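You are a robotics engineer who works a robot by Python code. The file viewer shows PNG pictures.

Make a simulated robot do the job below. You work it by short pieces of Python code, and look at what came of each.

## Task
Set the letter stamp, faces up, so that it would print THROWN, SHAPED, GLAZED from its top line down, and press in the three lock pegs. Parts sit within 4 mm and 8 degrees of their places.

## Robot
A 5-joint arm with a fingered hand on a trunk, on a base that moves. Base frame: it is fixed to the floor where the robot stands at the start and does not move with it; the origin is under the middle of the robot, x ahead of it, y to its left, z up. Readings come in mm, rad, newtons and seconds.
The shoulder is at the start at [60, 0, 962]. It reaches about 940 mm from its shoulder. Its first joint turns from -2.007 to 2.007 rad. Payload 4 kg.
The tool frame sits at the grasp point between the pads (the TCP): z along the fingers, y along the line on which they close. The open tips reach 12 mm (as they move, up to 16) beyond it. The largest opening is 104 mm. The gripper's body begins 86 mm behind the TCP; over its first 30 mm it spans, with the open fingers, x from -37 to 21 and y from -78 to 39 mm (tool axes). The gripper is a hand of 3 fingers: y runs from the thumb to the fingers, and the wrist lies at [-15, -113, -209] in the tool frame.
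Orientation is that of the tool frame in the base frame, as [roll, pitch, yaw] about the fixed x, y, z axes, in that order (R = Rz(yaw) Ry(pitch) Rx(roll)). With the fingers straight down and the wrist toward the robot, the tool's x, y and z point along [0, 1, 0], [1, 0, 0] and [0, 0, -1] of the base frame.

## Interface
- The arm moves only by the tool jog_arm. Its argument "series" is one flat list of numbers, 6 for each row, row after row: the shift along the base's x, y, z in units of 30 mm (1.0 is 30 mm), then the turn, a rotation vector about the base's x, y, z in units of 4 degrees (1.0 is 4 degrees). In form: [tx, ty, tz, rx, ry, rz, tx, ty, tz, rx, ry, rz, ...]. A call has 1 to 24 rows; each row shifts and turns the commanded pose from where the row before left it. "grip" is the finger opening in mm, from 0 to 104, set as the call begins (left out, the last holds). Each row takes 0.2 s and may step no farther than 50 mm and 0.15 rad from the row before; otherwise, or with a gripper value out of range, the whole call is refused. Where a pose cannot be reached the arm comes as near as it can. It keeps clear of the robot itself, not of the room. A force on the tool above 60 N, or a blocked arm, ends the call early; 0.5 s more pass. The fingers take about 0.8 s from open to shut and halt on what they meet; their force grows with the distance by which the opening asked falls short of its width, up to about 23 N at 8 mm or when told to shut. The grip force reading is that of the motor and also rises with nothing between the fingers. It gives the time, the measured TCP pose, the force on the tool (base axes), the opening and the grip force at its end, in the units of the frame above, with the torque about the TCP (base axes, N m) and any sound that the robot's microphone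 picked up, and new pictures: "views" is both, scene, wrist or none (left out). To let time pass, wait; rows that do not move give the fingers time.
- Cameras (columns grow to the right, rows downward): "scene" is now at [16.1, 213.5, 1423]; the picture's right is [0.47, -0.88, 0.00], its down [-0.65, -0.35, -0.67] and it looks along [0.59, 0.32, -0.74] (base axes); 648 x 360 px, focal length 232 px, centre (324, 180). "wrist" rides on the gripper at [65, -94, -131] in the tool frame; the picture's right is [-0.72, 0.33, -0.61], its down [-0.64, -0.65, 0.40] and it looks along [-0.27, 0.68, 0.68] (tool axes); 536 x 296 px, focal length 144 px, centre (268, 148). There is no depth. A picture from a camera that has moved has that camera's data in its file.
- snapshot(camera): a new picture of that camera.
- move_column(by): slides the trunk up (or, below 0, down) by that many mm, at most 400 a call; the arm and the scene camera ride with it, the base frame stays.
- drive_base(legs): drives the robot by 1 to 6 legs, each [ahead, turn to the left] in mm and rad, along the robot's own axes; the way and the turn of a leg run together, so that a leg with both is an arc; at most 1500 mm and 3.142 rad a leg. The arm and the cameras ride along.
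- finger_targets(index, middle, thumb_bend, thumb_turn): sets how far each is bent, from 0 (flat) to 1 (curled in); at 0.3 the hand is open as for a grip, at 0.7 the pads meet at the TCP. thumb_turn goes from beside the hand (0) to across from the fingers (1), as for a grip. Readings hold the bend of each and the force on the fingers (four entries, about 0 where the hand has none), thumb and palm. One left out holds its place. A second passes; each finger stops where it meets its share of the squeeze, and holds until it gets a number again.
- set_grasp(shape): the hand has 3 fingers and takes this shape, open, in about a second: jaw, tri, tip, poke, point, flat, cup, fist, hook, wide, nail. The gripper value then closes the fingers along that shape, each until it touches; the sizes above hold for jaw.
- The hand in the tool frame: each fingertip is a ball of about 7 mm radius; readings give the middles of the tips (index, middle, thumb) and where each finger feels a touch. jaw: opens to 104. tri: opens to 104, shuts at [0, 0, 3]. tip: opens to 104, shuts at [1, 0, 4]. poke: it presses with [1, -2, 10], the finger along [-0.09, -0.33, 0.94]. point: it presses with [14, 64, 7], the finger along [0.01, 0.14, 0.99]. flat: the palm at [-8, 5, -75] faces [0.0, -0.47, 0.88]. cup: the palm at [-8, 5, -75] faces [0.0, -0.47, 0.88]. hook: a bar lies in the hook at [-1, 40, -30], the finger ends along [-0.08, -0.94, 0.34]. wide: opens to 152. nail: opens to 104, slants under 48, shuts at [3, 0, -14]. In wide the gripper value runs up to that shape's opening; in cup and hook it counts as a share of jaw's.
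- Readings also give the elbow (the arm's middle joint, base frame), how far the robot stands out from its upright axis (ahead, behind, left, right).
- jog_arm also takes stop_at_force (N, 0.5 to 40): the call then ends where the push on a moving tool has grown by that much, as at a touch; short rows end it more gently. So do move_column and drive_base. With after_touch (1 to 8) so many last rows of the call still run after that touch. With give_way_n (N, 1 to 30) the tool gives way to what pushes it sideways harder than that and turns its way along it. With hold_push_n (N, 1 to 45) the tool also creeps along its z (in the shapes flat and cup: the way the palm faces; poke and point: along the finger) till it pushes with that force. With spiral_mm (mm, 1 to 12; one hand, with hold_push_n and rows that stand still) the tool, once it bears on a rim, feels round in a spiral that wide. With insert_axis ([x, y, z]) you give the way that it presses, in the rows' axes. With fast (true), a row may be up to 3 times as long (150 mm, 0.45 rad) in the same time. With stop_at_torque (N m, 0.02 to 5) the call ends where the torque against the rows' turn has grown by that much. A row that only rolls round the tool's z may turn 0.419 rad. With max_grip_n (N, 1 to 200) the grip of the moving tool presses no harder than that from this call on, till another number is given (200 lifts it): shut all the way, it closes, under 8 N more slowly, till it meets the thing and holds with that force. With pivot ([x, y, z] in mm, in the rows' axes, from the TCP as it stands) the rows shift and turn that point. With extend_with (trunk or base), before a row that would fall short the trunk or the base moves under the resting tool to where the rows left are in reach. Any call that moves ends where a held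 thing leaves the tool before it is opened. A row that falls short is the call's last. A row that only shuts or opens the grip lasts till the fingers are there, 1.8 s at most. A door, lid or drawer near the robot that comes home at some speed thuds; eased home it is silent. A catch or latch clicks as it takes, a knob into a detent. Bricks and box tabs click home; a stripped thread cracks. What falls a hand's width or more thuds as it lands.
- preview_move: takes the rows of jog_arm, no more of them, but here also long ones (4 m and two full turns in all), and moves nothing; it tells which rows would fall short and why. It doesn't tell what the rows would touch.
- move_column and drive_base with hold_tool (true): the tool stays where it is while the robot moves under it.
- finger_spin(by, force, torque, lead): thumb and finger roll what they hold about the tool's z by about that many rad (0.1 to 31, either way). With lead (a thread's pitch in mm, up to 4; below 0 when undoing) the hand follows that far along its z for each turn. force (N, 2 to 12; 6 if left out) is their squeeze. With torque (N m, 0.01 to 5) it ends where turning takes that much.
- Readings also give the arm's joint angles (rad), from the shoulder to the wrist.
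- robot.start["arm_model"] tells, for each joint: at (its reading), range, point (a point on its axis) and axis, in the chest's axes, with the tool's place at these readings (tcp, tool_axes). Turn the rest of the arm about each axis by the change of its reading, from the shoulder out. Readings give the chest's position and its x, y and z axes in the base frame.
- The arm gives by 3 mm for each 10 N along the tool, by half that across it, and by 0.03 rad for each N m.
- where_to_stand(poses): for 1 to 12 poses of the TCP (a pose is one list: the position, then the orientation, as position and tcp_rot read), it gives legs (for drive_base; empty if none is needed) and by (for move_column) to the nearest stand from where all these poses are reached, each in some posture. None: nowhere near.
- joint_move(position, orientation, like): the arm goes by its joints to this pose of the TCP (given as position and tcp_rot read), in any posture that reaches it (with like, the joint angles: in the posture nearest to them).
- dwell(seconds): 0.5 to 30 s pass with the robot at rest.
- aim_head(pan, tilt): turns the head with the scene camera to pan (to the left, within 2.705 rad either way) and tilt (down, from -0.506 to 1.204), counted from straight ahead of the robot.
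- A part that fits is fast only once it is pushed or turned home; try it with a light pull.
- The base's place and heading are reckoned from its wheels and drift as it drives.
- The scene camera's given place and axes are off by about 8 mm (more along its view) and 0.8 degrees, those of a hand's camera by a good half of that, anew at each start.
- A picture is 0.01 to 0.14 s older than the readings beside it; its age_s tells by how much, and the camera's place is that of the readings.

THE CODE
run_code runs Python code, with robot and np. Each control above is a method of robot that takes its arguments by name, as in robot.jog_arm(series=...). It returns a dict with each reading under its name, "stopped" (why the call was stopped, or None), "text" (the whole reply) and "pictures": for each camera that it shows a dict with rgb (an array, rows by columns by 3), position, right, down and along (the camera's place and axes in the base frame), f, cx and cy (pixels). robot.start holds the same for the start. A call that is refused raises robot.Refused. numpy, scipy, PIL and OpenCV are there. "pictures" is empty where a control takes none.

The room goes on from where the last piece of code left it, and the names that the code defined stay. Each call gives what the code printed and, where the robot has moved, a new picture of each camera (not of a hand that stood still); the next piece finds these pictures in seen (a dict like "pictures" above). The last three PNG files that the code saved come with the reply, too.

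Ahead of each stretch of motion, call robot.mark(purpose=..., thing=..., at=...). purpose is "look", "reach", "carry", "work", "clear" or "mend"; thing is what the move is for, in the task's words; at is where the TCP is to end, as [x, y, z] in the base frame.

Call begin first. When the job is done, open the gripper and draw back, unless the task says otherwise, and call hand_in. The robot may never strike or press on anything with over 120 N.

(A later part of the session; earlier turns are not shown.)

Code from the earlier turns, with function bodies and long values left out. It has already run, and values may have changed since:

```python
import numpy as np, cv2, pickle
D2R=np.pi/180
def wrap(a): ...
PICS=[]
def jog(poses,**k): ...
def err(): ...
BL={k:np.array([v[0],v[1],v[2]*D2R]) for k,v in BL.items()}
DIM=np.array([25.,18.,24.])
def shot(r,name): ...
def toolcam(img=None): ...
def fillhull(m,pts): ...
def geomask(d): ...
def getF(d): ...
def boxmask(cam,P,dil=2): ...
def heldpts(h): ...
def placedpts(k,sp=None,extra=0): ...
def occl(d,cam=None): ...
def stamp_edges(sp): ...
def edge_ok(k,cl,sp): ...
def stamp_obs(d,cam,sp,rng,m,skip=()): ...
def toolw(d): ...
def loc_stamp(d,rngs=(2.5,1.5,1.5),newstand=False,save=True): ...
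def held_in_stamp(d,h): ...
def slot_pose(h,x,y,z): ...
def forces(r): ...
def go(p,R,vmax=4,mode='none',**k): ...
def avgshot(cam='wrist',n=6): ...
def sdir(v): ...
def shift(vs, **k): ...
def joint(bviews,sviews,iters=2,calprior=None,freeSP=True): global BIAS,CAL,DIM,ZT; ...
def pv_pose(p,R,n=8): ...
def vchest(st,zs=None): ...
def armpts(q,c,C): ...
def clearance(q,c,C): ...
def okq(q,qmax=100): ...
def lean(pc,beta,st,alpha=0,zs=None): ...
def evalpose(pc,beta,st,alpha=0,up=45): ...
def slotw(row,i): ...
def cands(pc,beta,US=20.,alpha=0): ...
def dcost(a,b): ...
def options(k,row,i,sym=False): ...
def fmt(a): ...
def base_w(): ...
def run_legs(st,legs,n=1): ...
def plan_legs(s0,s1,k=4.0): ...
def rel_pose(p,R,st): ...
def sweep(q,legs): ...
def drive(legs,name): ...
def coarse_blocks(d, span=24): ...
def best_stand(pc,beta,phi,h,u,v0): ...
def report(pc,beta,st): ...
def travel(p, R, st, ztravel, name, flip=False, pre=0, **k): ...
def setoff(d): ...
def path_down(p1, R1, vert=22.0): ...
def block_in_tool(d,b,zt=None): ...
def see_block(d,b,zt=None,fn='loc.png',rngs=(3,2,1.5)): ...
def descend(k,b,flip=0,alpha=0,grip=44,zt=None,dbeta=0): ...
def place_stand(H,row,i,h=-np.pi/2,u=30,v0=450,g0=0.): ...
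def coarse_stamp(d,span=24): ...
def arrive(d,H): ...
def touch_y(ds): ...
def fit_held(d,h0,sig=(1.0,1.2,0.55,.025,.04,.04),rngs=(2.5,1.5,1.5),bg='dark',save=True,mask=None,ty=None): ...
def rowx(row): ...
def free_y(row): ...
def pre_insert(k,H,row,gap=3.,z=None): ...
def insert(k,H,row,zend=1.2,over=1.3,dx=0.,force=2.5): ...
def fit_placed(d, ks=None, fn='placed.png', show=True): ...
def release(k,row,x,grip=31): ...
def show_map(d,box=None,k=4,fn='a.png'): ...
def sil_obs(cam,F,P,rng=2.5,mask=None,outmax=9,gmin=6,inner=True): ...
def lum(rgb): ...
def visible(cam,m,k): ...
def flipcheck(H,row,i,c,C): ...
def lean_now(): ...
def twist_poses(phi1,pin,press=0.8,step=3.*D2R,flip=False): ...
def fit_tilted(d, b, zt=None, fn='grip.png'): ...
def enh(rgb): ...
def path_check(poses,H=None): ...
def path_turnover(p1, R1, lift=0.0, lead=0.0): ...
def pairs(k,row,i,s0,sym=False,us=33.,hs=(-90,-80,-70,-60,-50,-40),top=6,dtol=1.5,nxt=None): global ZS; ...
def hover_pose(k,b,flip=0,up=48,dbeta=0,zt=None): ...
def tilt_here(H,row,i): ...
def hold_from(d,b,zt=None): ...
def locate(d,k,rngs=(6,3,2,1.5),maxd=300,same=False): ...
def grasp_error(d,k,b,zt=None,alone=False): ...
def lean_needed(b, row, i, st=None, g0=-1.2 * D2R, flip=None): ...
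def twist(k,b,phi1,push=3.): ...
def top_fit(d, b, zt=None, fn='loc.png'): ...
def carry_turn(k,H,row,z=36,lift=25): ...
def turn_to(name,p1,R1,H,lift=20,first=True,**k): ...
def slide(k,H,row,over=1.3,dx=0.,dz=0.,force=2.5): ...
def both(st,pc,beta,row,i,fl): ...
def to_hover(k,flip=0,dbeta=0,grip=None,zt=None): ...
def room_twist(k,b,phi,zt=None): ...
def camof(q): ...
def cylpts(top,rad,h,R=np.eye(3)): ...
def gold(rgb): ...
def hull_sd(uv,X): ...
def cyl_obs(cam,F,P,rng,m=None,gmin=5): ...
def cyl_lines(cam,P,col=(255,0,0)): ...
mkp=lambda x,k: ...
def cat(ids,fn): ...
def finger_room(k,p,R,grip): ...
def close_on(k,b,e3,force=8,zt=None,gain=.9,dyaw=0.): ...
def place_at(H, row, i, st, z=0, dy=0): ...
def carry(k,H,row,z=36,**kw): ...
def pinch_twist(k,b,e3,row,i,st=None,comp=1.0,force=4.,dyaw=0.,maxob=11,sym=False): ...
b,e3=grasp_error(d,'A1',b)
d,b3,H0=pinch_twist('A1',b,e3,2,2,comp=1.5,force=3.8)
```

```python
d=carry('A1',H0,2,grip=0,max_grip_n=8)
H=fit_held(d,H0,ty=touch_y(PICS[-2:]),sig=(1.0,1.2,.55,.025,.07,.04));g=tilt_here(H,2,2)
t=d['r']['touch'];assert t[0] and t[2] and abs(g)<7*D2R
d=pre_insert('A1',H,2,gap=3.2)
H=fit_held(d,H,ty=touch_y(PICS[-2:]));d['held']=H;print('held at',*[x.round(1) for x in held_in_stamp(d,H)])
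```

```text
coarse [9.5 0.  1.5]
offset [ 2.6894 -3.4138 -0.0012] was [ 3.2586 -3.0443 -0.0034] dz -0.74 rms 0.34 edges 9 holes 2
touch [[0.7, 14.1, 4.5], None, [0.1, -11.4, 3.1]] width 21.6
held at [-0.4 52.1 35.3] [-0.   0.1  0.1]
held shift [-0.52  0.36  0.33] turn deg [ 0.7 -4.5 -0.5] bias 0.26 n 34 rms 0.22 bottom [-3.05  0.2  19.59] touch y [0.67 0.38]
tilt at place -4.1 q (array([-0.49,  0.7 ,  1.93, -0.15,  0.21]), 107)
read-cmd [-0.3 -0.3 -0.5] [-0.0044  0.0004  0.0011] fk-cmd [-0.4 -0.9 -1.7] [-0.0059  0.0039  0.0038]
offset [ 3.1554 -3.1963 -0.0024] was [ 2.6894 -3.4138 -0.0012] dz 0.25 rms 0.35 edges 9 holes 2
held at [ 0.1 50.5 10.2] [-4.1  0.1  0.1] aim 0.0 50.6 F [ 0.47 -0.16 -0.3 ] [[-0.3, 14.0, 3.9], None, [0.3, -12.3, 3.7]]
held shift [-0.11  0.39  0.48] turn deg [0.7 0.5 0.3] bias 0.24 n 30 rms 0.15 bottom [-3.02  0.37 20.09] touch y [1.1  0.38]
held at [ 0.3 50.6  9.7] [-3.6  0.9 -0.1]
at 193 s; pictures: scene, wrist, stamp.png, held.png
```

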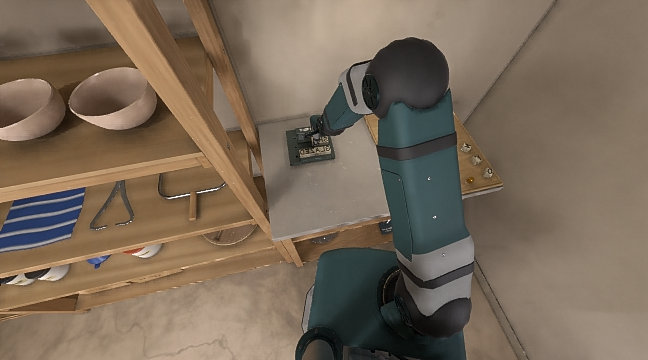

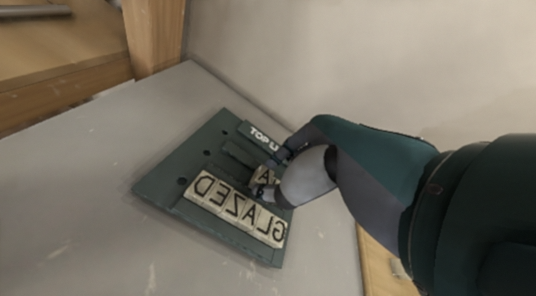

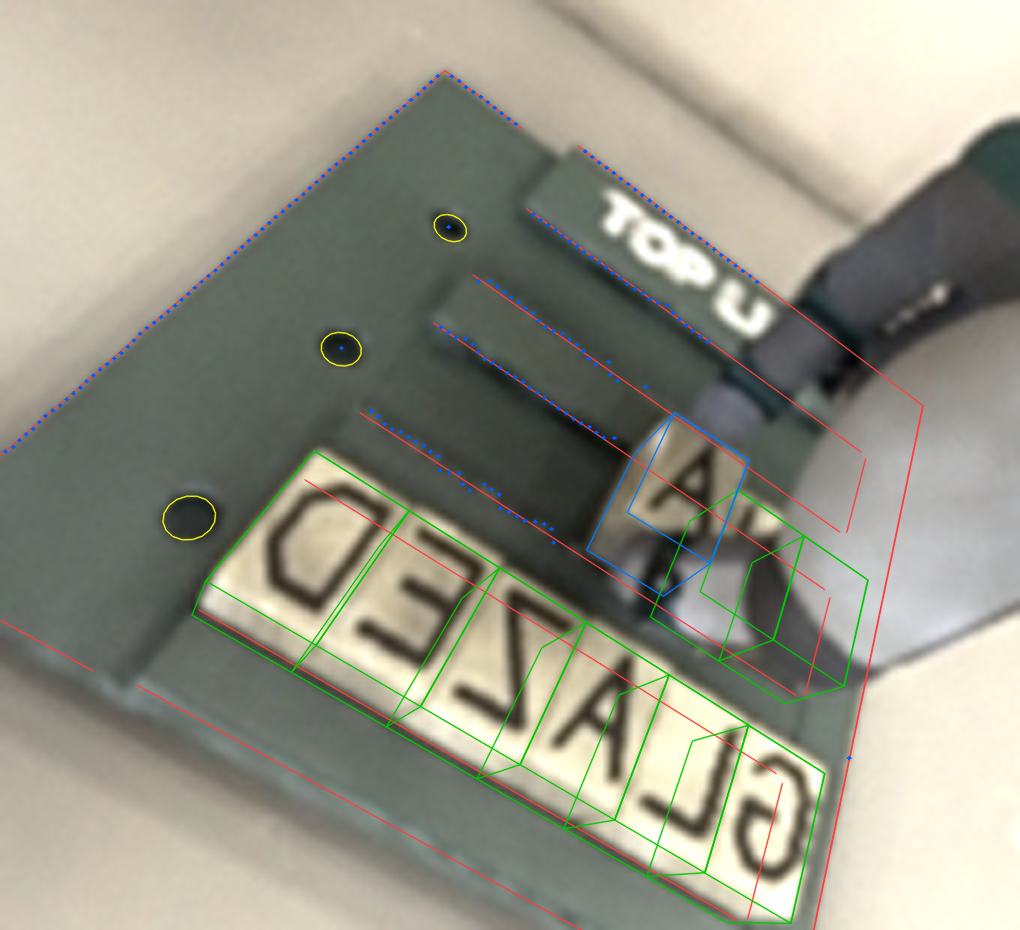

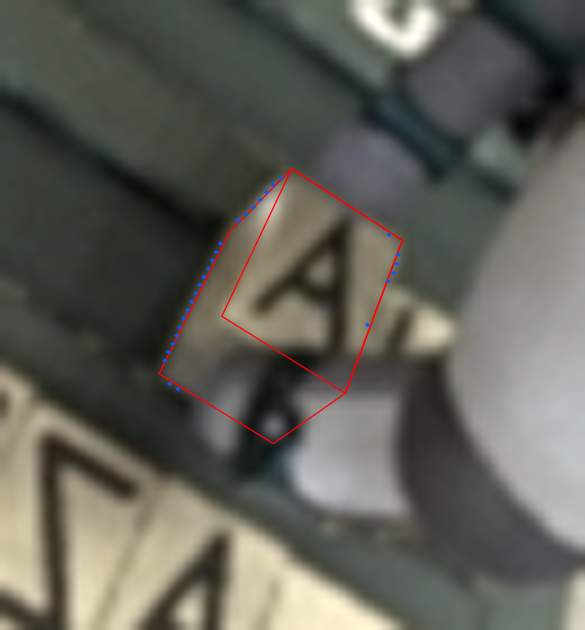

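```python
d,x=insert('A1',H,2,zend=1.5,dx=1.1,over=2.0)
```

```text
offset [ 2.0756 -3.1341 -0.0032] was [ 3.1554 -3.1963 -0.0024] dz 0.21 rms 0.36 edges 9 holes 2
rows 7 held at [ 1.7 45.9  0.8] [-3.7 -0.2 -0.4] aim 1.1 47.4 F [0.16 1.11 0.7 ] [7.6, 0.0, 0.0, 0.0, 7.4, 0.0] [[0.2, 14.2, 4.5], None, [-0.2, -12.4, 3.1]]
at 195 s; pictures: scene, wrist, stamp.png
```

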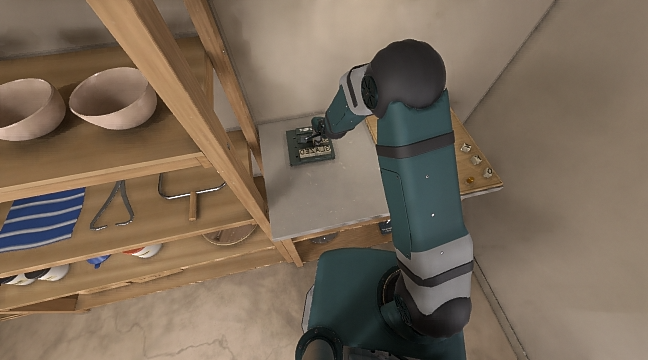

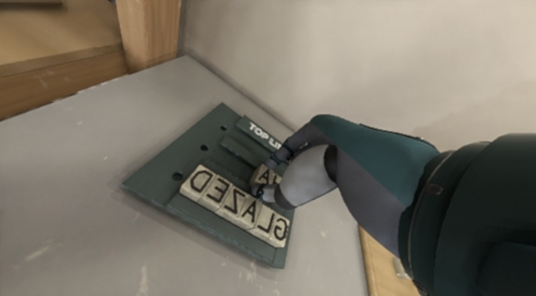

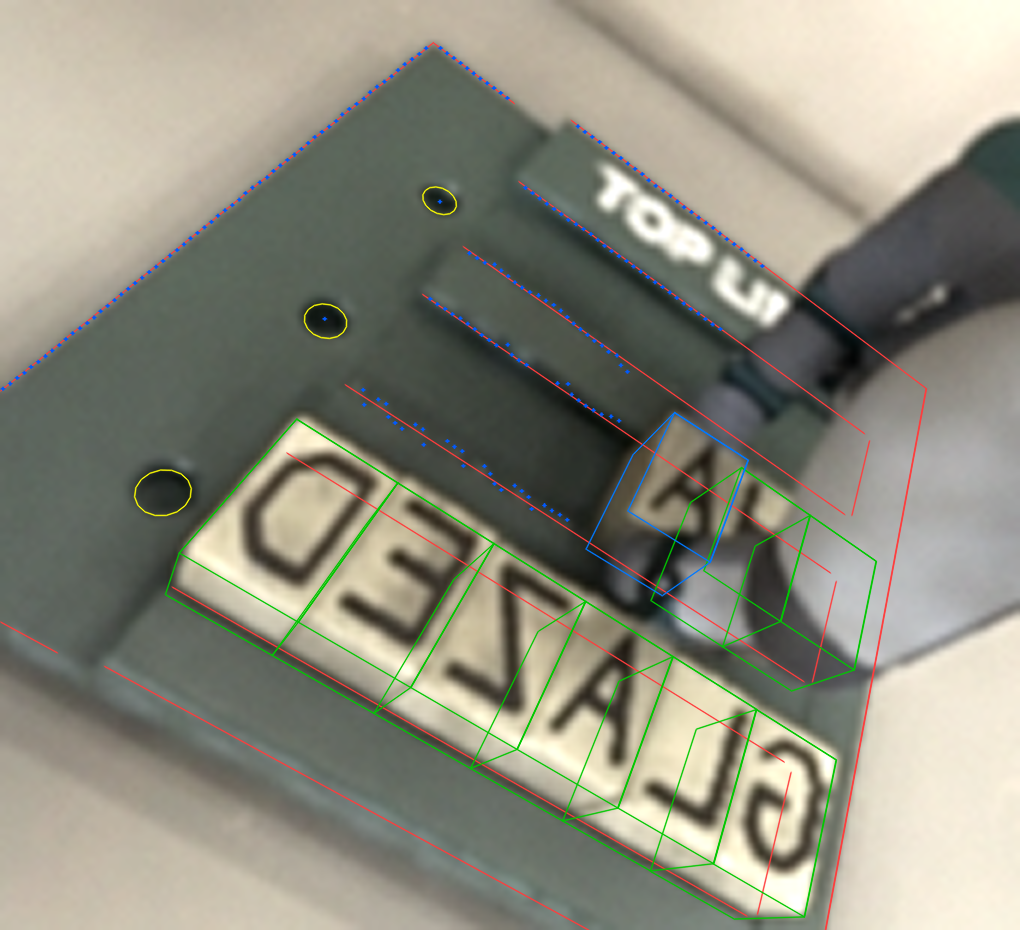

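```python
d=release('A1',2,x,grip=29.5)
d,b=to_hover('P',0,dbeta=-3*D2R,grip=42);err()
import shutil;shutil.copy('placed.png','placed2.png')
```

```text
{'stopped': None, 'time_s': 196.9, 'width': 30.0, 'wrist_force': [0.4, -0.3, -0.1]}
offset [ 2.2501 -3.1119 -0.002 ] was [ 2.0756 -3.1341 -0.0032] dz 0.05 rms 0.31 edges 9 holes 2
A1 at [ 0.6 46.9] -0.6 n 36 was [ 0.  47.4]
lean -24.4 room {36: [(35.0, 'T'), (71.3, 'C'), (103.2, 'p1')], 44: [(33.9, 'T'), (68.7, 'C'), (102.1, 'p1')]}
rows 12 clear 37.0 lowest 916.0
stand offset [ 2.7888 -3.2574 -0.0033] dz 0.83 bias -0.02 rms 0.24 ['P', 'T', 'C']
P fit [729.2  29.5] 7.4 n 69 rms 0.43 map [729.2  29.5] 7.9
read-cmd [ 0.4 -0.4  0.9] [-0.0006  0.0005  0.0003] fk-cmd [ 0.5 -0.4  0.2] [-0.0002 -0.0001 -0.0004]
at 200 s; pictures: scene, wrist, loc.png, map.png, placed2.png
```

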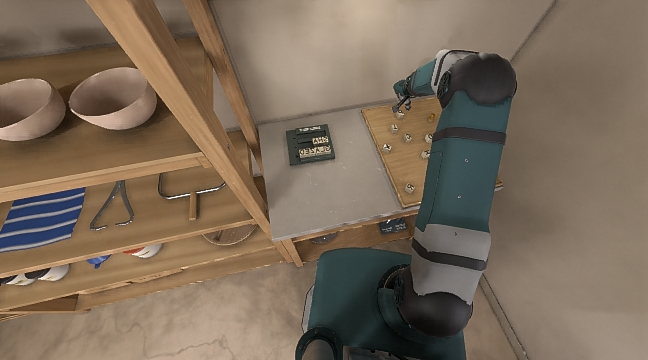

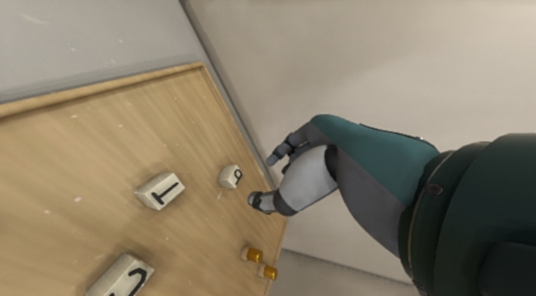

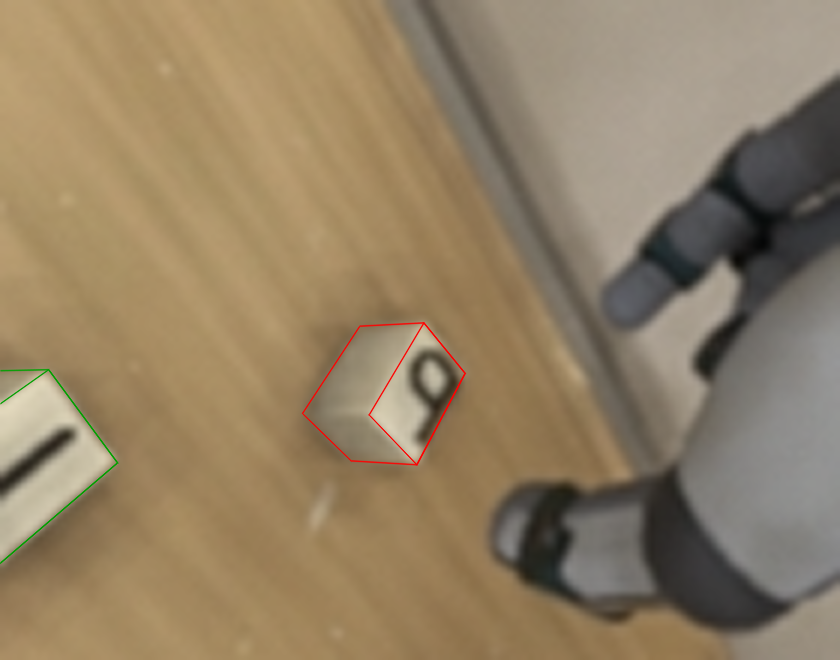

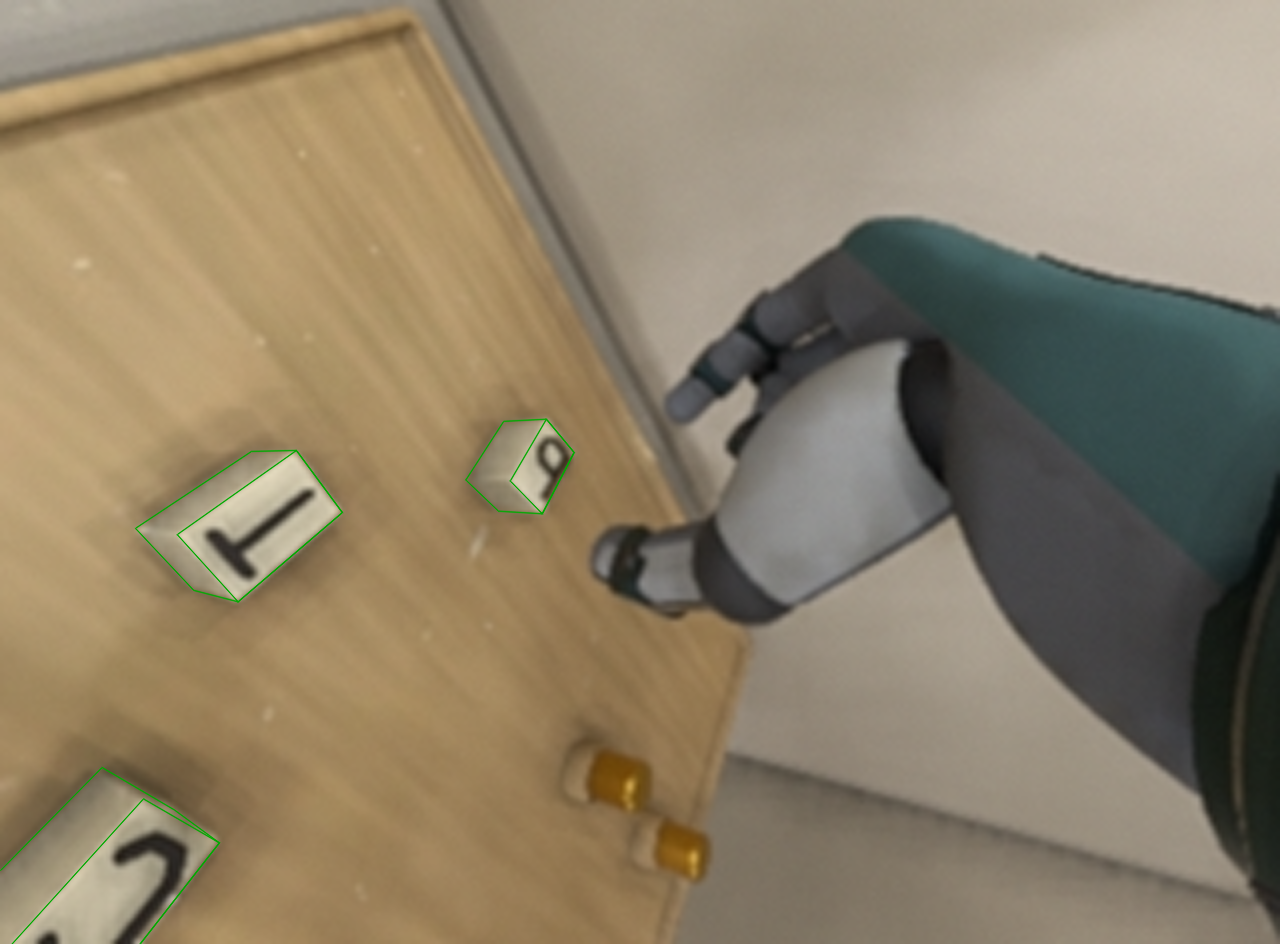

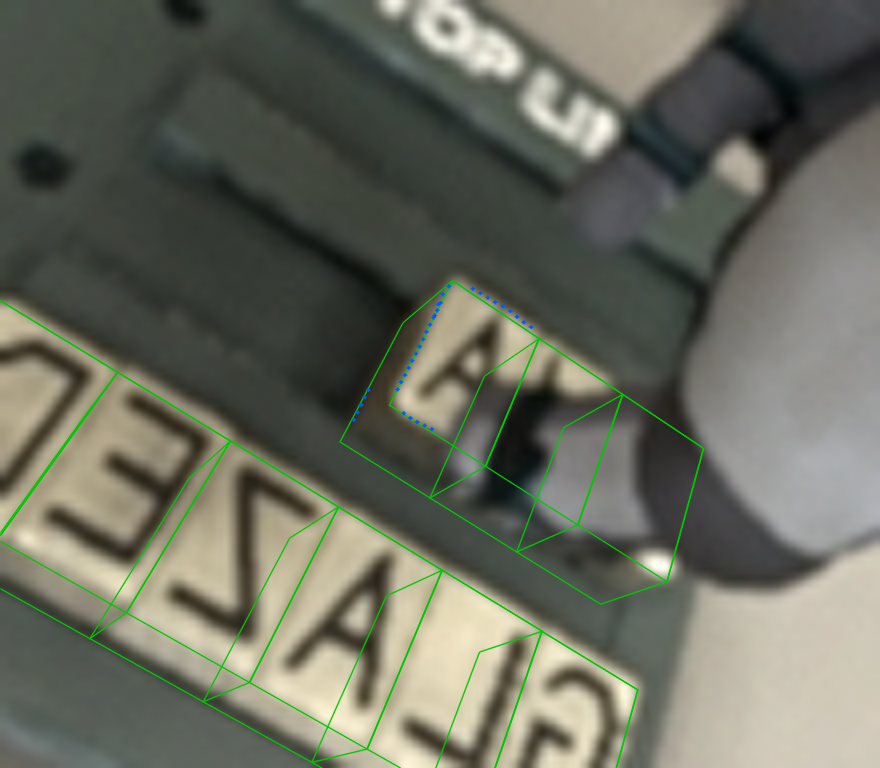

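```python
BL['P']=b.copy()
d=descend('P',b,grip=42,dbeta=-3*D2R)
b,e3=grasp_error(d,'P',b)
```

```text
read-cmd [-0.   0.7 -2.8] [-0.0028 -0.0008  0.0002] fk-cmd [ 0.8 -1.  -1.7] [-0.0017 -0.0023  0.0004]
stand offset [ 2.7252 -3.5847 -0.0021] dz 0.68 bias -0.17 rms 0.22 ['P', 'T']
P fit [729.1  29.2] 5.6 n 40 rms 0.24 map [729.2  29.5] 7.4
pinch error (along, across, up) [-0.45 -0.04  1.84] yaw 0.5 n 36 rms 0.21
at 201 s; pictures: scene, wrist, loc.png
```

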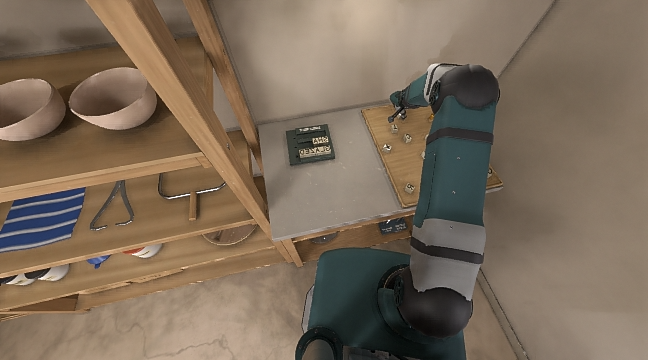

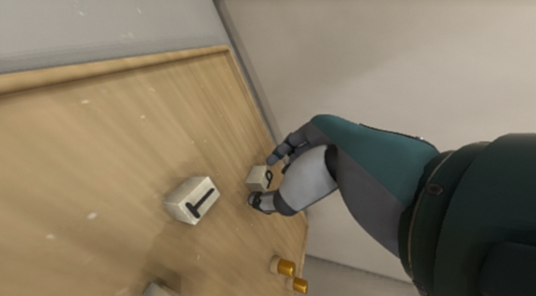

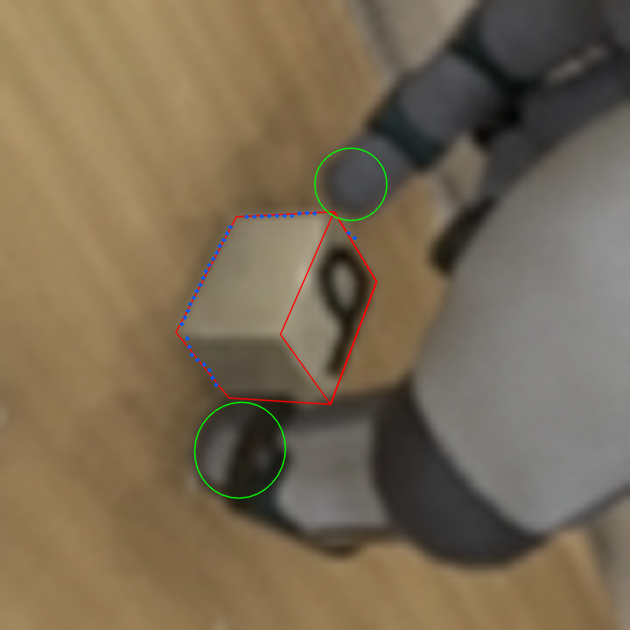

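```python
d,b3,H0=pinch_twist('P',b,e3,2,3,comp=2.5,force=3.8);tilt_here(H0,2,3)
```

```text
t 202.8 width 19.1 forces [4.9, 0.0, 0.0, 0.0, 5.0, 0.0] touch [[0.0, 11.2, 5.1], None, [-0.4, -15.6, 3.3]] F [-0.5, -0.2, 0.2]
block [727.7  32.9] 5.2 expected [729.3  29.2] 5.1 n 16 rms 0.15
need 9.9 oblique -0.6
room at lean 10 [(32.3, 'T'), (78.2, 'C'), (94.1, 'p1')]
lean -24.0 -> 12.4 turn -47.4 rows 14
['time_s: 205.8', 'position: [666.5, 297.1, 878.0]', 'wrist_force: [0.0, 0.6, 3.1]', 'moment: [0.04, 0.0, -0.01]', 'width: 18.2', 'finger_force: 4.7', 'finger forces: [4.1, 0.0, 0.1, 0.1, 4.4, 0.0]', 'fingertips: [[0.8, 15.4, 3.8], [-8.9, -3.1, -55.8], [0.4, -20.2, 3.3]]', 'touch: [[0.1, 11.1, 3.9], -, [0.7, -15.2, 2.8]]'] sank 2.6
block [728.9  28.8] -42.7 expected [727.7  32.9] -42.3 n 24 rms 0.39
top in tool [ 1.34 -2.05 -3.04] y before grip -2.69 axis [0.003 1.    0.002]
tilt at place -4.0 q (array([-0.52,  0.71,  1.9 , -0.13,  0.24]), 103)
at 206 s; pictures: scene, wrist, loc.png, grip.png
```

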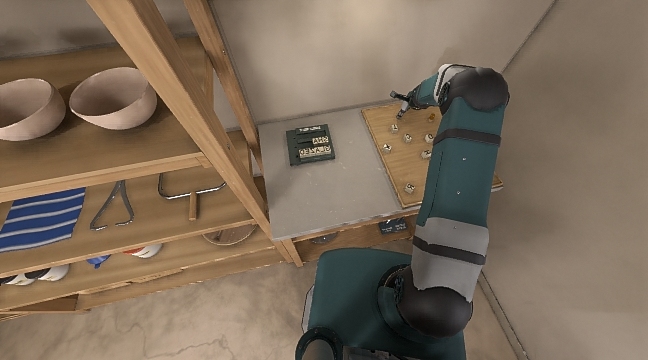

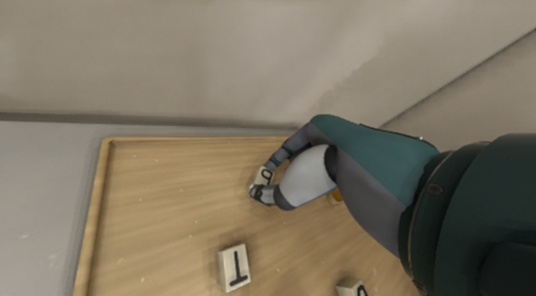

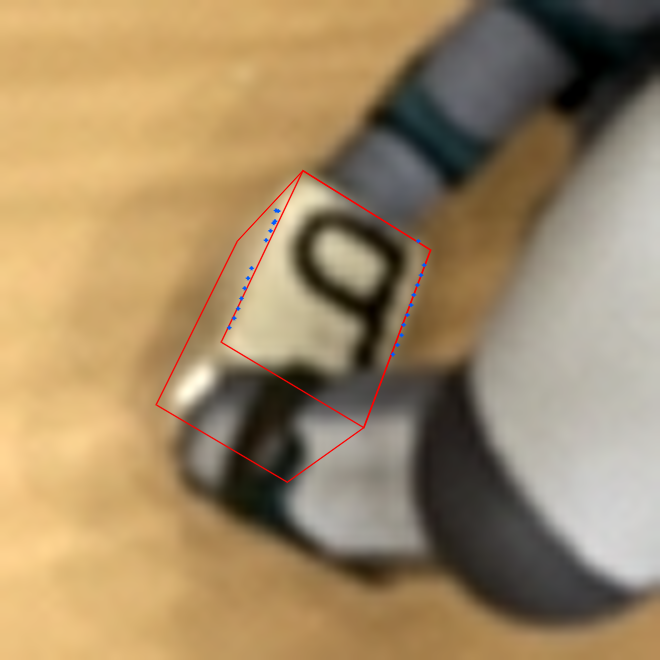

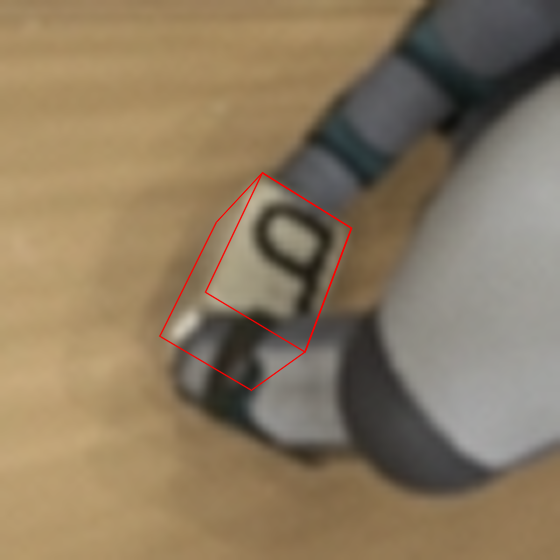

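```python
def bring(k,H0,row,i,gmax=7.5,gap=3.2):
    d=carry(k,H0,row,grip=0,max_grip_n=8)
    H=fit_held(d,H0,ty=touch_y(PICS[-2:]),sig=(1.0,1.2,.55,.025,.07,.04));g=tilt_here(H,row,i)
    t=d['r']['touch'];assert t[0] and t[2] and abs(g)<gmax*D2R
    d=pre_insert(k,H,row,gap=gap)
    H=fit_held(d,H,ty=touch_y(PICS[-2:]));d['held']=H;print('held at',*[x.round(1) for x in held_in_stamp(d,H)]);return d,H
d,H=bring('P',H0,2,3)
```

```text
coarse [9.8 0.  0. ]
offset [ 2.2819 -3.41   -0.0007] was [ 2.7252 -3.5847 -0.0021] dz -0.21 rms 0.42 edges 9 holes 2
touch [[-0.4, 10.4, 3.5], None, [1.5, -14.9, 3.3]] width 18.1
held at [-0.7 72.4 36.8] [-3.7  0.3  0. ]
held shift [-0.25 -0.19  0.11] turn deg [ 0.9  3.3 -2.5] bias 0.33 n 33 rms 0.12 bottom [-2.54 -2.39 17.96] touch y [-2.15  0.38]
tilt at place 1.3 q (array([-0.51,  0.71,  1.91, -0.15,  0.29]), 104)
read-cmd [-1.9 -1.7 -0.9] [-0.0001 -0.0032 -0.0001] fk-cmd [-2.6 -2.8 -1.9] [-0.0012 -0.0029  0.0012]
offset [ 2.489  -3.5252 -0.0012] was [ 2.2819 -3.41   -0.0007] dz -0.37 rms 0.35 edges 9 holes 2
held at [-2.3 69.2  9.4] [ 1.5 -0.2  0. ] aim 0.0 69.6 F [-0.25  0.19 -0.4 ] [[0.4, 10.8, 4.0], None, [0.4, -14.8, 3.4]]
held shift [-0.31  0.01  0.12] turn deg [ 0.4  1.4 -0.6] bias 0.31 n 25 rms 0.11 bottom [-2.45 -2.49 18.14] touch y [-2.12  0.38]
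held at [-2.4 69.3  9.2] [2.8 0.  0.7]
at 210 s; pictures: scene, wrist, stamp.png, held.png
```

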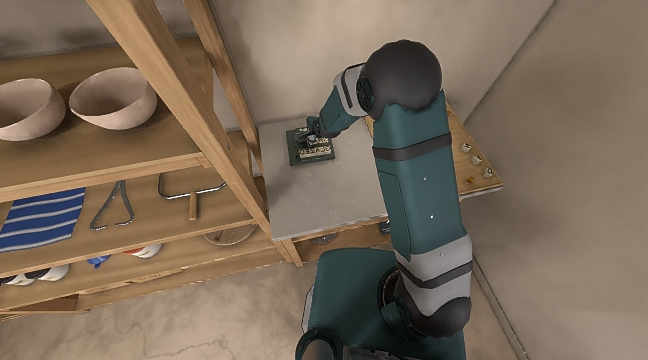

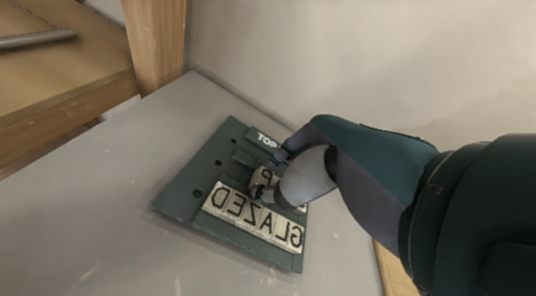

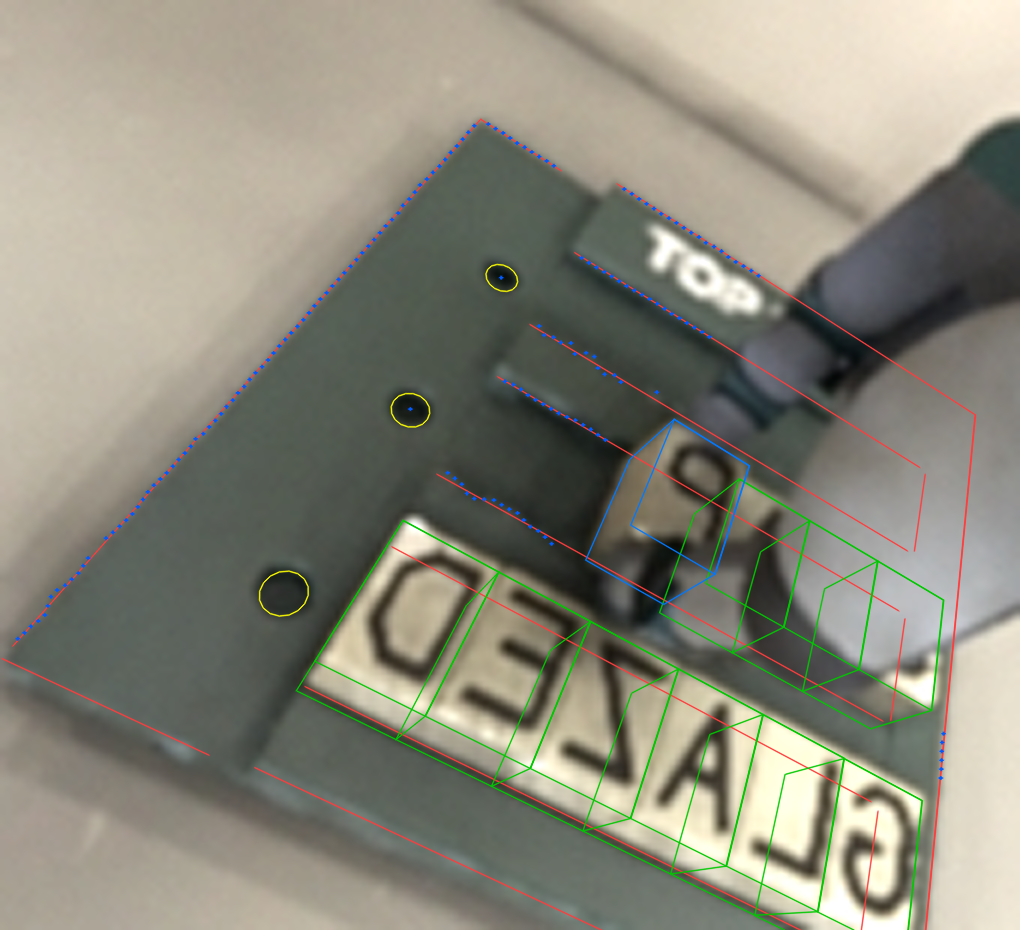

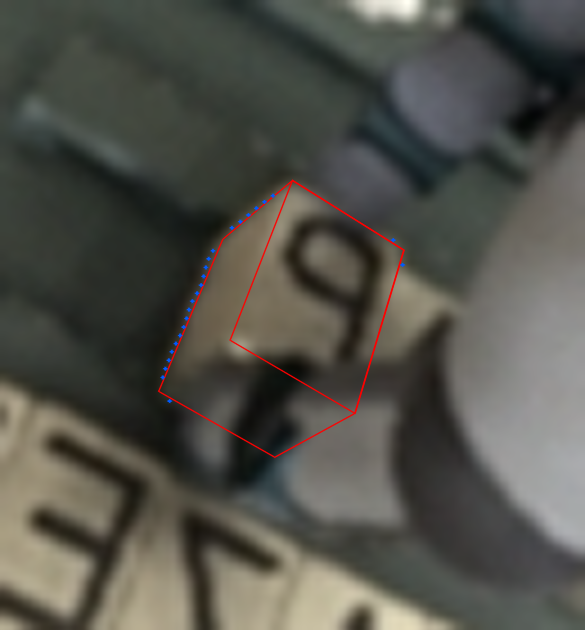

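```python
def insert(k,H,row,zend=1.2,over=1.3,dx=0.,force=2.5):
    d=PICS[-1];x,e=held_in_stamp(d,H);y1=free_y(row)+DIM[1]/2;g=slot_pose(H,rowx(row),y1,0)[2]
    if free_y(row)>0: y1+=21*max(g,0)
    y0=max(x[1],y1+2.2);X=rowx(row)+dx
    z0=max(x[2]-1.5,9.3) if abs(X-x[0])>1.8 else x[2]-1.5
    n=int(np.ceil((z0-zend)/3.2))
    way=[(X,y0,z0)]*(2 if abs(X-x[0])>2.6 else 1)+[(X,y0,z) for z in np.linspace(z0,zend,n+1)[1:]]
    way+=[(X,y,zend) for y in np.linspace(y0,y1-over,4)[1:]]
    r=jog([slot_pose(H,*w)[:2] for w in way],stop_at_force=force,views='wrist')
    d=shot(r,k+'_in');d['held']=H;loc_stamp(d);x,e=held_in_stamp(d,H)
    print('rows',len(way),'held at',x.round(1),e.round(1),'aim',round(X,1),round(y1,1),'F',forces(r),r['finger forces'],r.get('touch'))
    return d,x
d,x=insert('P',H,2,zend=2.0,dx=1.1,over=2.0)
```

```text
!! stopped in row 6: the force on the tool changed by as much as was asked; the commanded pose now lies on the row's line, as far along as the tool got ["stopped in row 6: the force on the tool changed by as much as was asked; the commanded pose now lies on the row's line, as far along as the tool got"]
offset [ 2.3476 -3.5105 -0.0031] was [ 2.489  -3.5252 -0.0012] dz 0.38 rms 0.43 edges 9 holes 2
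rows 8 held at [ 2.3 69.6  4.1] [ 3.4 -0.  -0.2] aim 1.1 67.6 F [-2.85  0.32  0.7 ] [6.9, 0.1, 0.0, 0.0, 9.4, 0.0] [[-0.9, 11.6, 3.7], None, [1.1, -15.6, 3.5]]
at 212 s; pictures: scene, wrist, stamp.png
```

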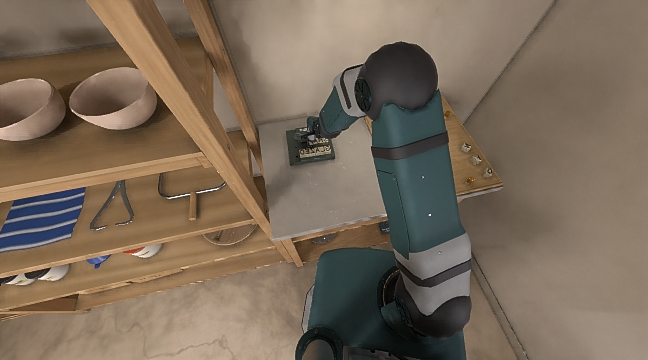

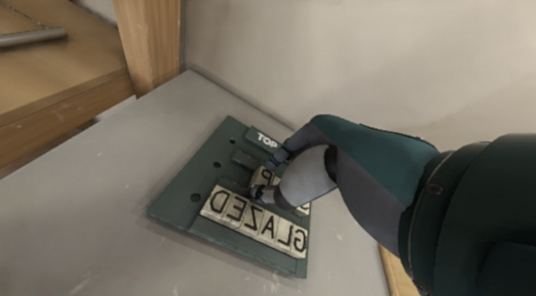

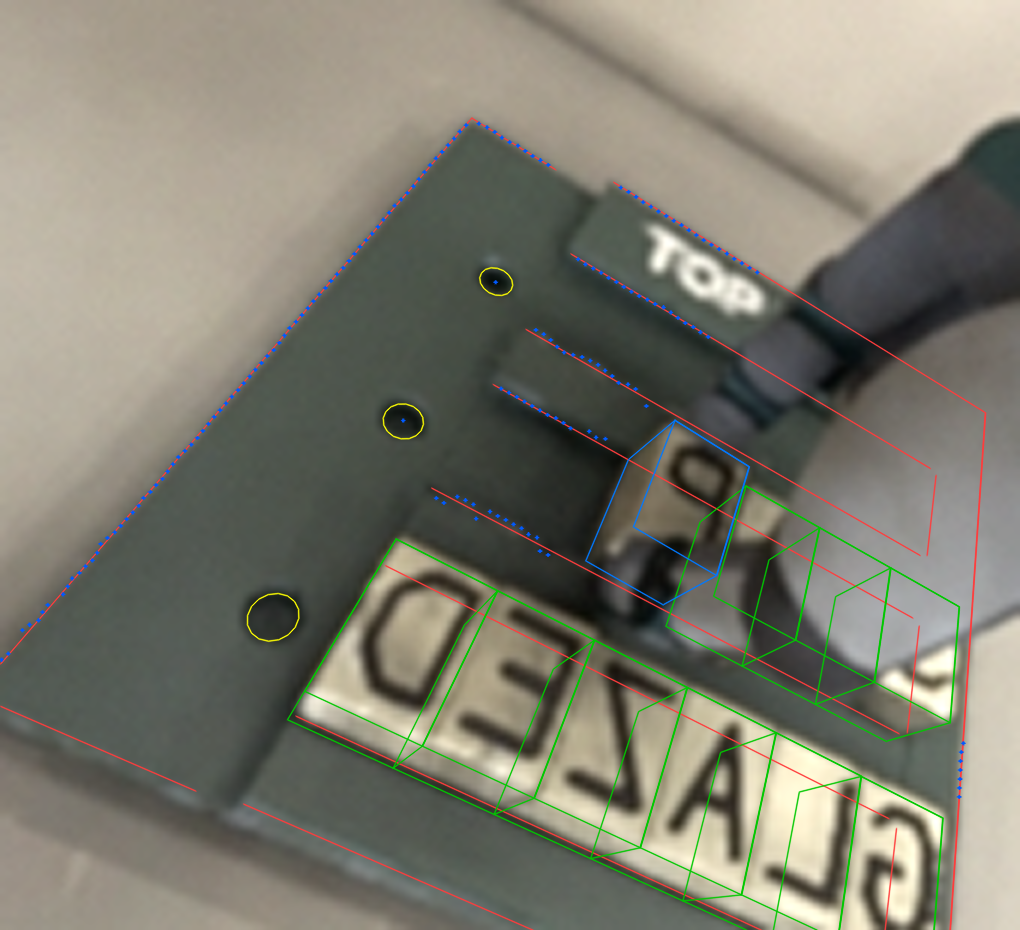

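```python
d,x=slide('P',H,2,over=2.0,dx=-1.3,dz=-2.0,force=4)
```

```text
offset [ 1.9864 -3.243  -0.0009] was [ 2.3476 -3.5105 -0.0031] dz 0.27 rms 0.37 edges 9 holes 2
rows 3 held at [ 1.9 67.6  0.3] [ 3.4 -0.2 -0.2] aim 67.7 F [-0.28  0.09  2.3 ] [8.0, 0.0, 0.0, 0.1, 8.8, 0.0] [[0.5, 10.4, 3.6], None, [-0.2, -15.1, 4.0]]
at 213 s; pictures: scene, wrist, stamp.png
```

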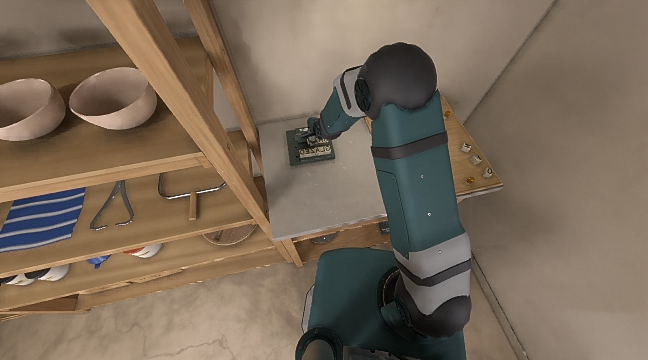

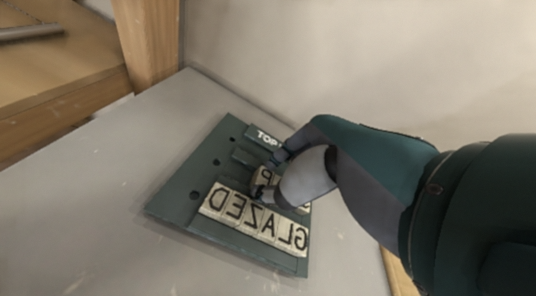

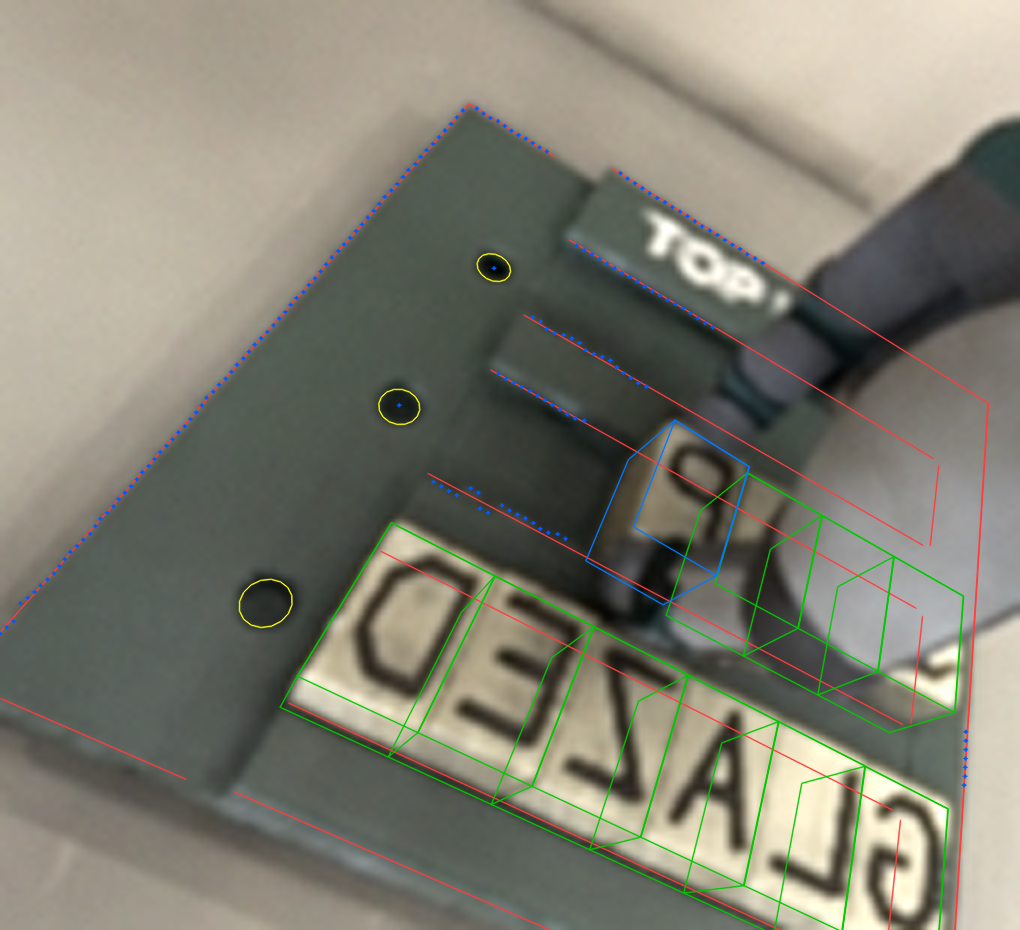

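```python
d=release('P',2,x,grip=29.5);shutil.copy('placed.png','placed2.png')
d,b=to_hover('T',1,dbeta=-3*D2R,grip=42);err();shutil.copy('placed2.png','placed3.png')
```

```text
{'stopped': None, 'time_s': 214.7, 'width': 29.8, 'wrist_force': [-0.1, 0.2, 0.5]}
offset [ 1.8999 -3.0938 -0.0031] was [ 1.9864 -3.243  -0.0009] dz -0.21 rms 0.4 edges 9 holes 2
P at [ 1.2 62.6] -2.4 n 23 was [ 0.  66.4]
lean -11.1 room {36: [(24.4, 'C'), (60.4, 'W'), (108.6, 'D2')], 44: [(23.1, 'C'), (58.2, 'W'), (107.8, 'D2')]}
rows 11 clear 102.0 lowest 916.0
stand offset [ 2.3644 -2.6727 -0.0038] dz 0.91 bias 0.04 rms 0.29 ['T', 'C', 'D2', 'W']
T fit [661.2  82. ] 174.8 n 85 rms 0.29 map [661.4  81.8] 174.1
read-cmd [-0.4  0.9  0.7] [-0.0011 -0.0006 -0.0013] fk-cmd [-0.3 -0.7 -0.8] [-0.0007  0.0011 -0.0002]
at 217 s; pictures: scene, wrist, loc.png, map.png, placed3.png
```

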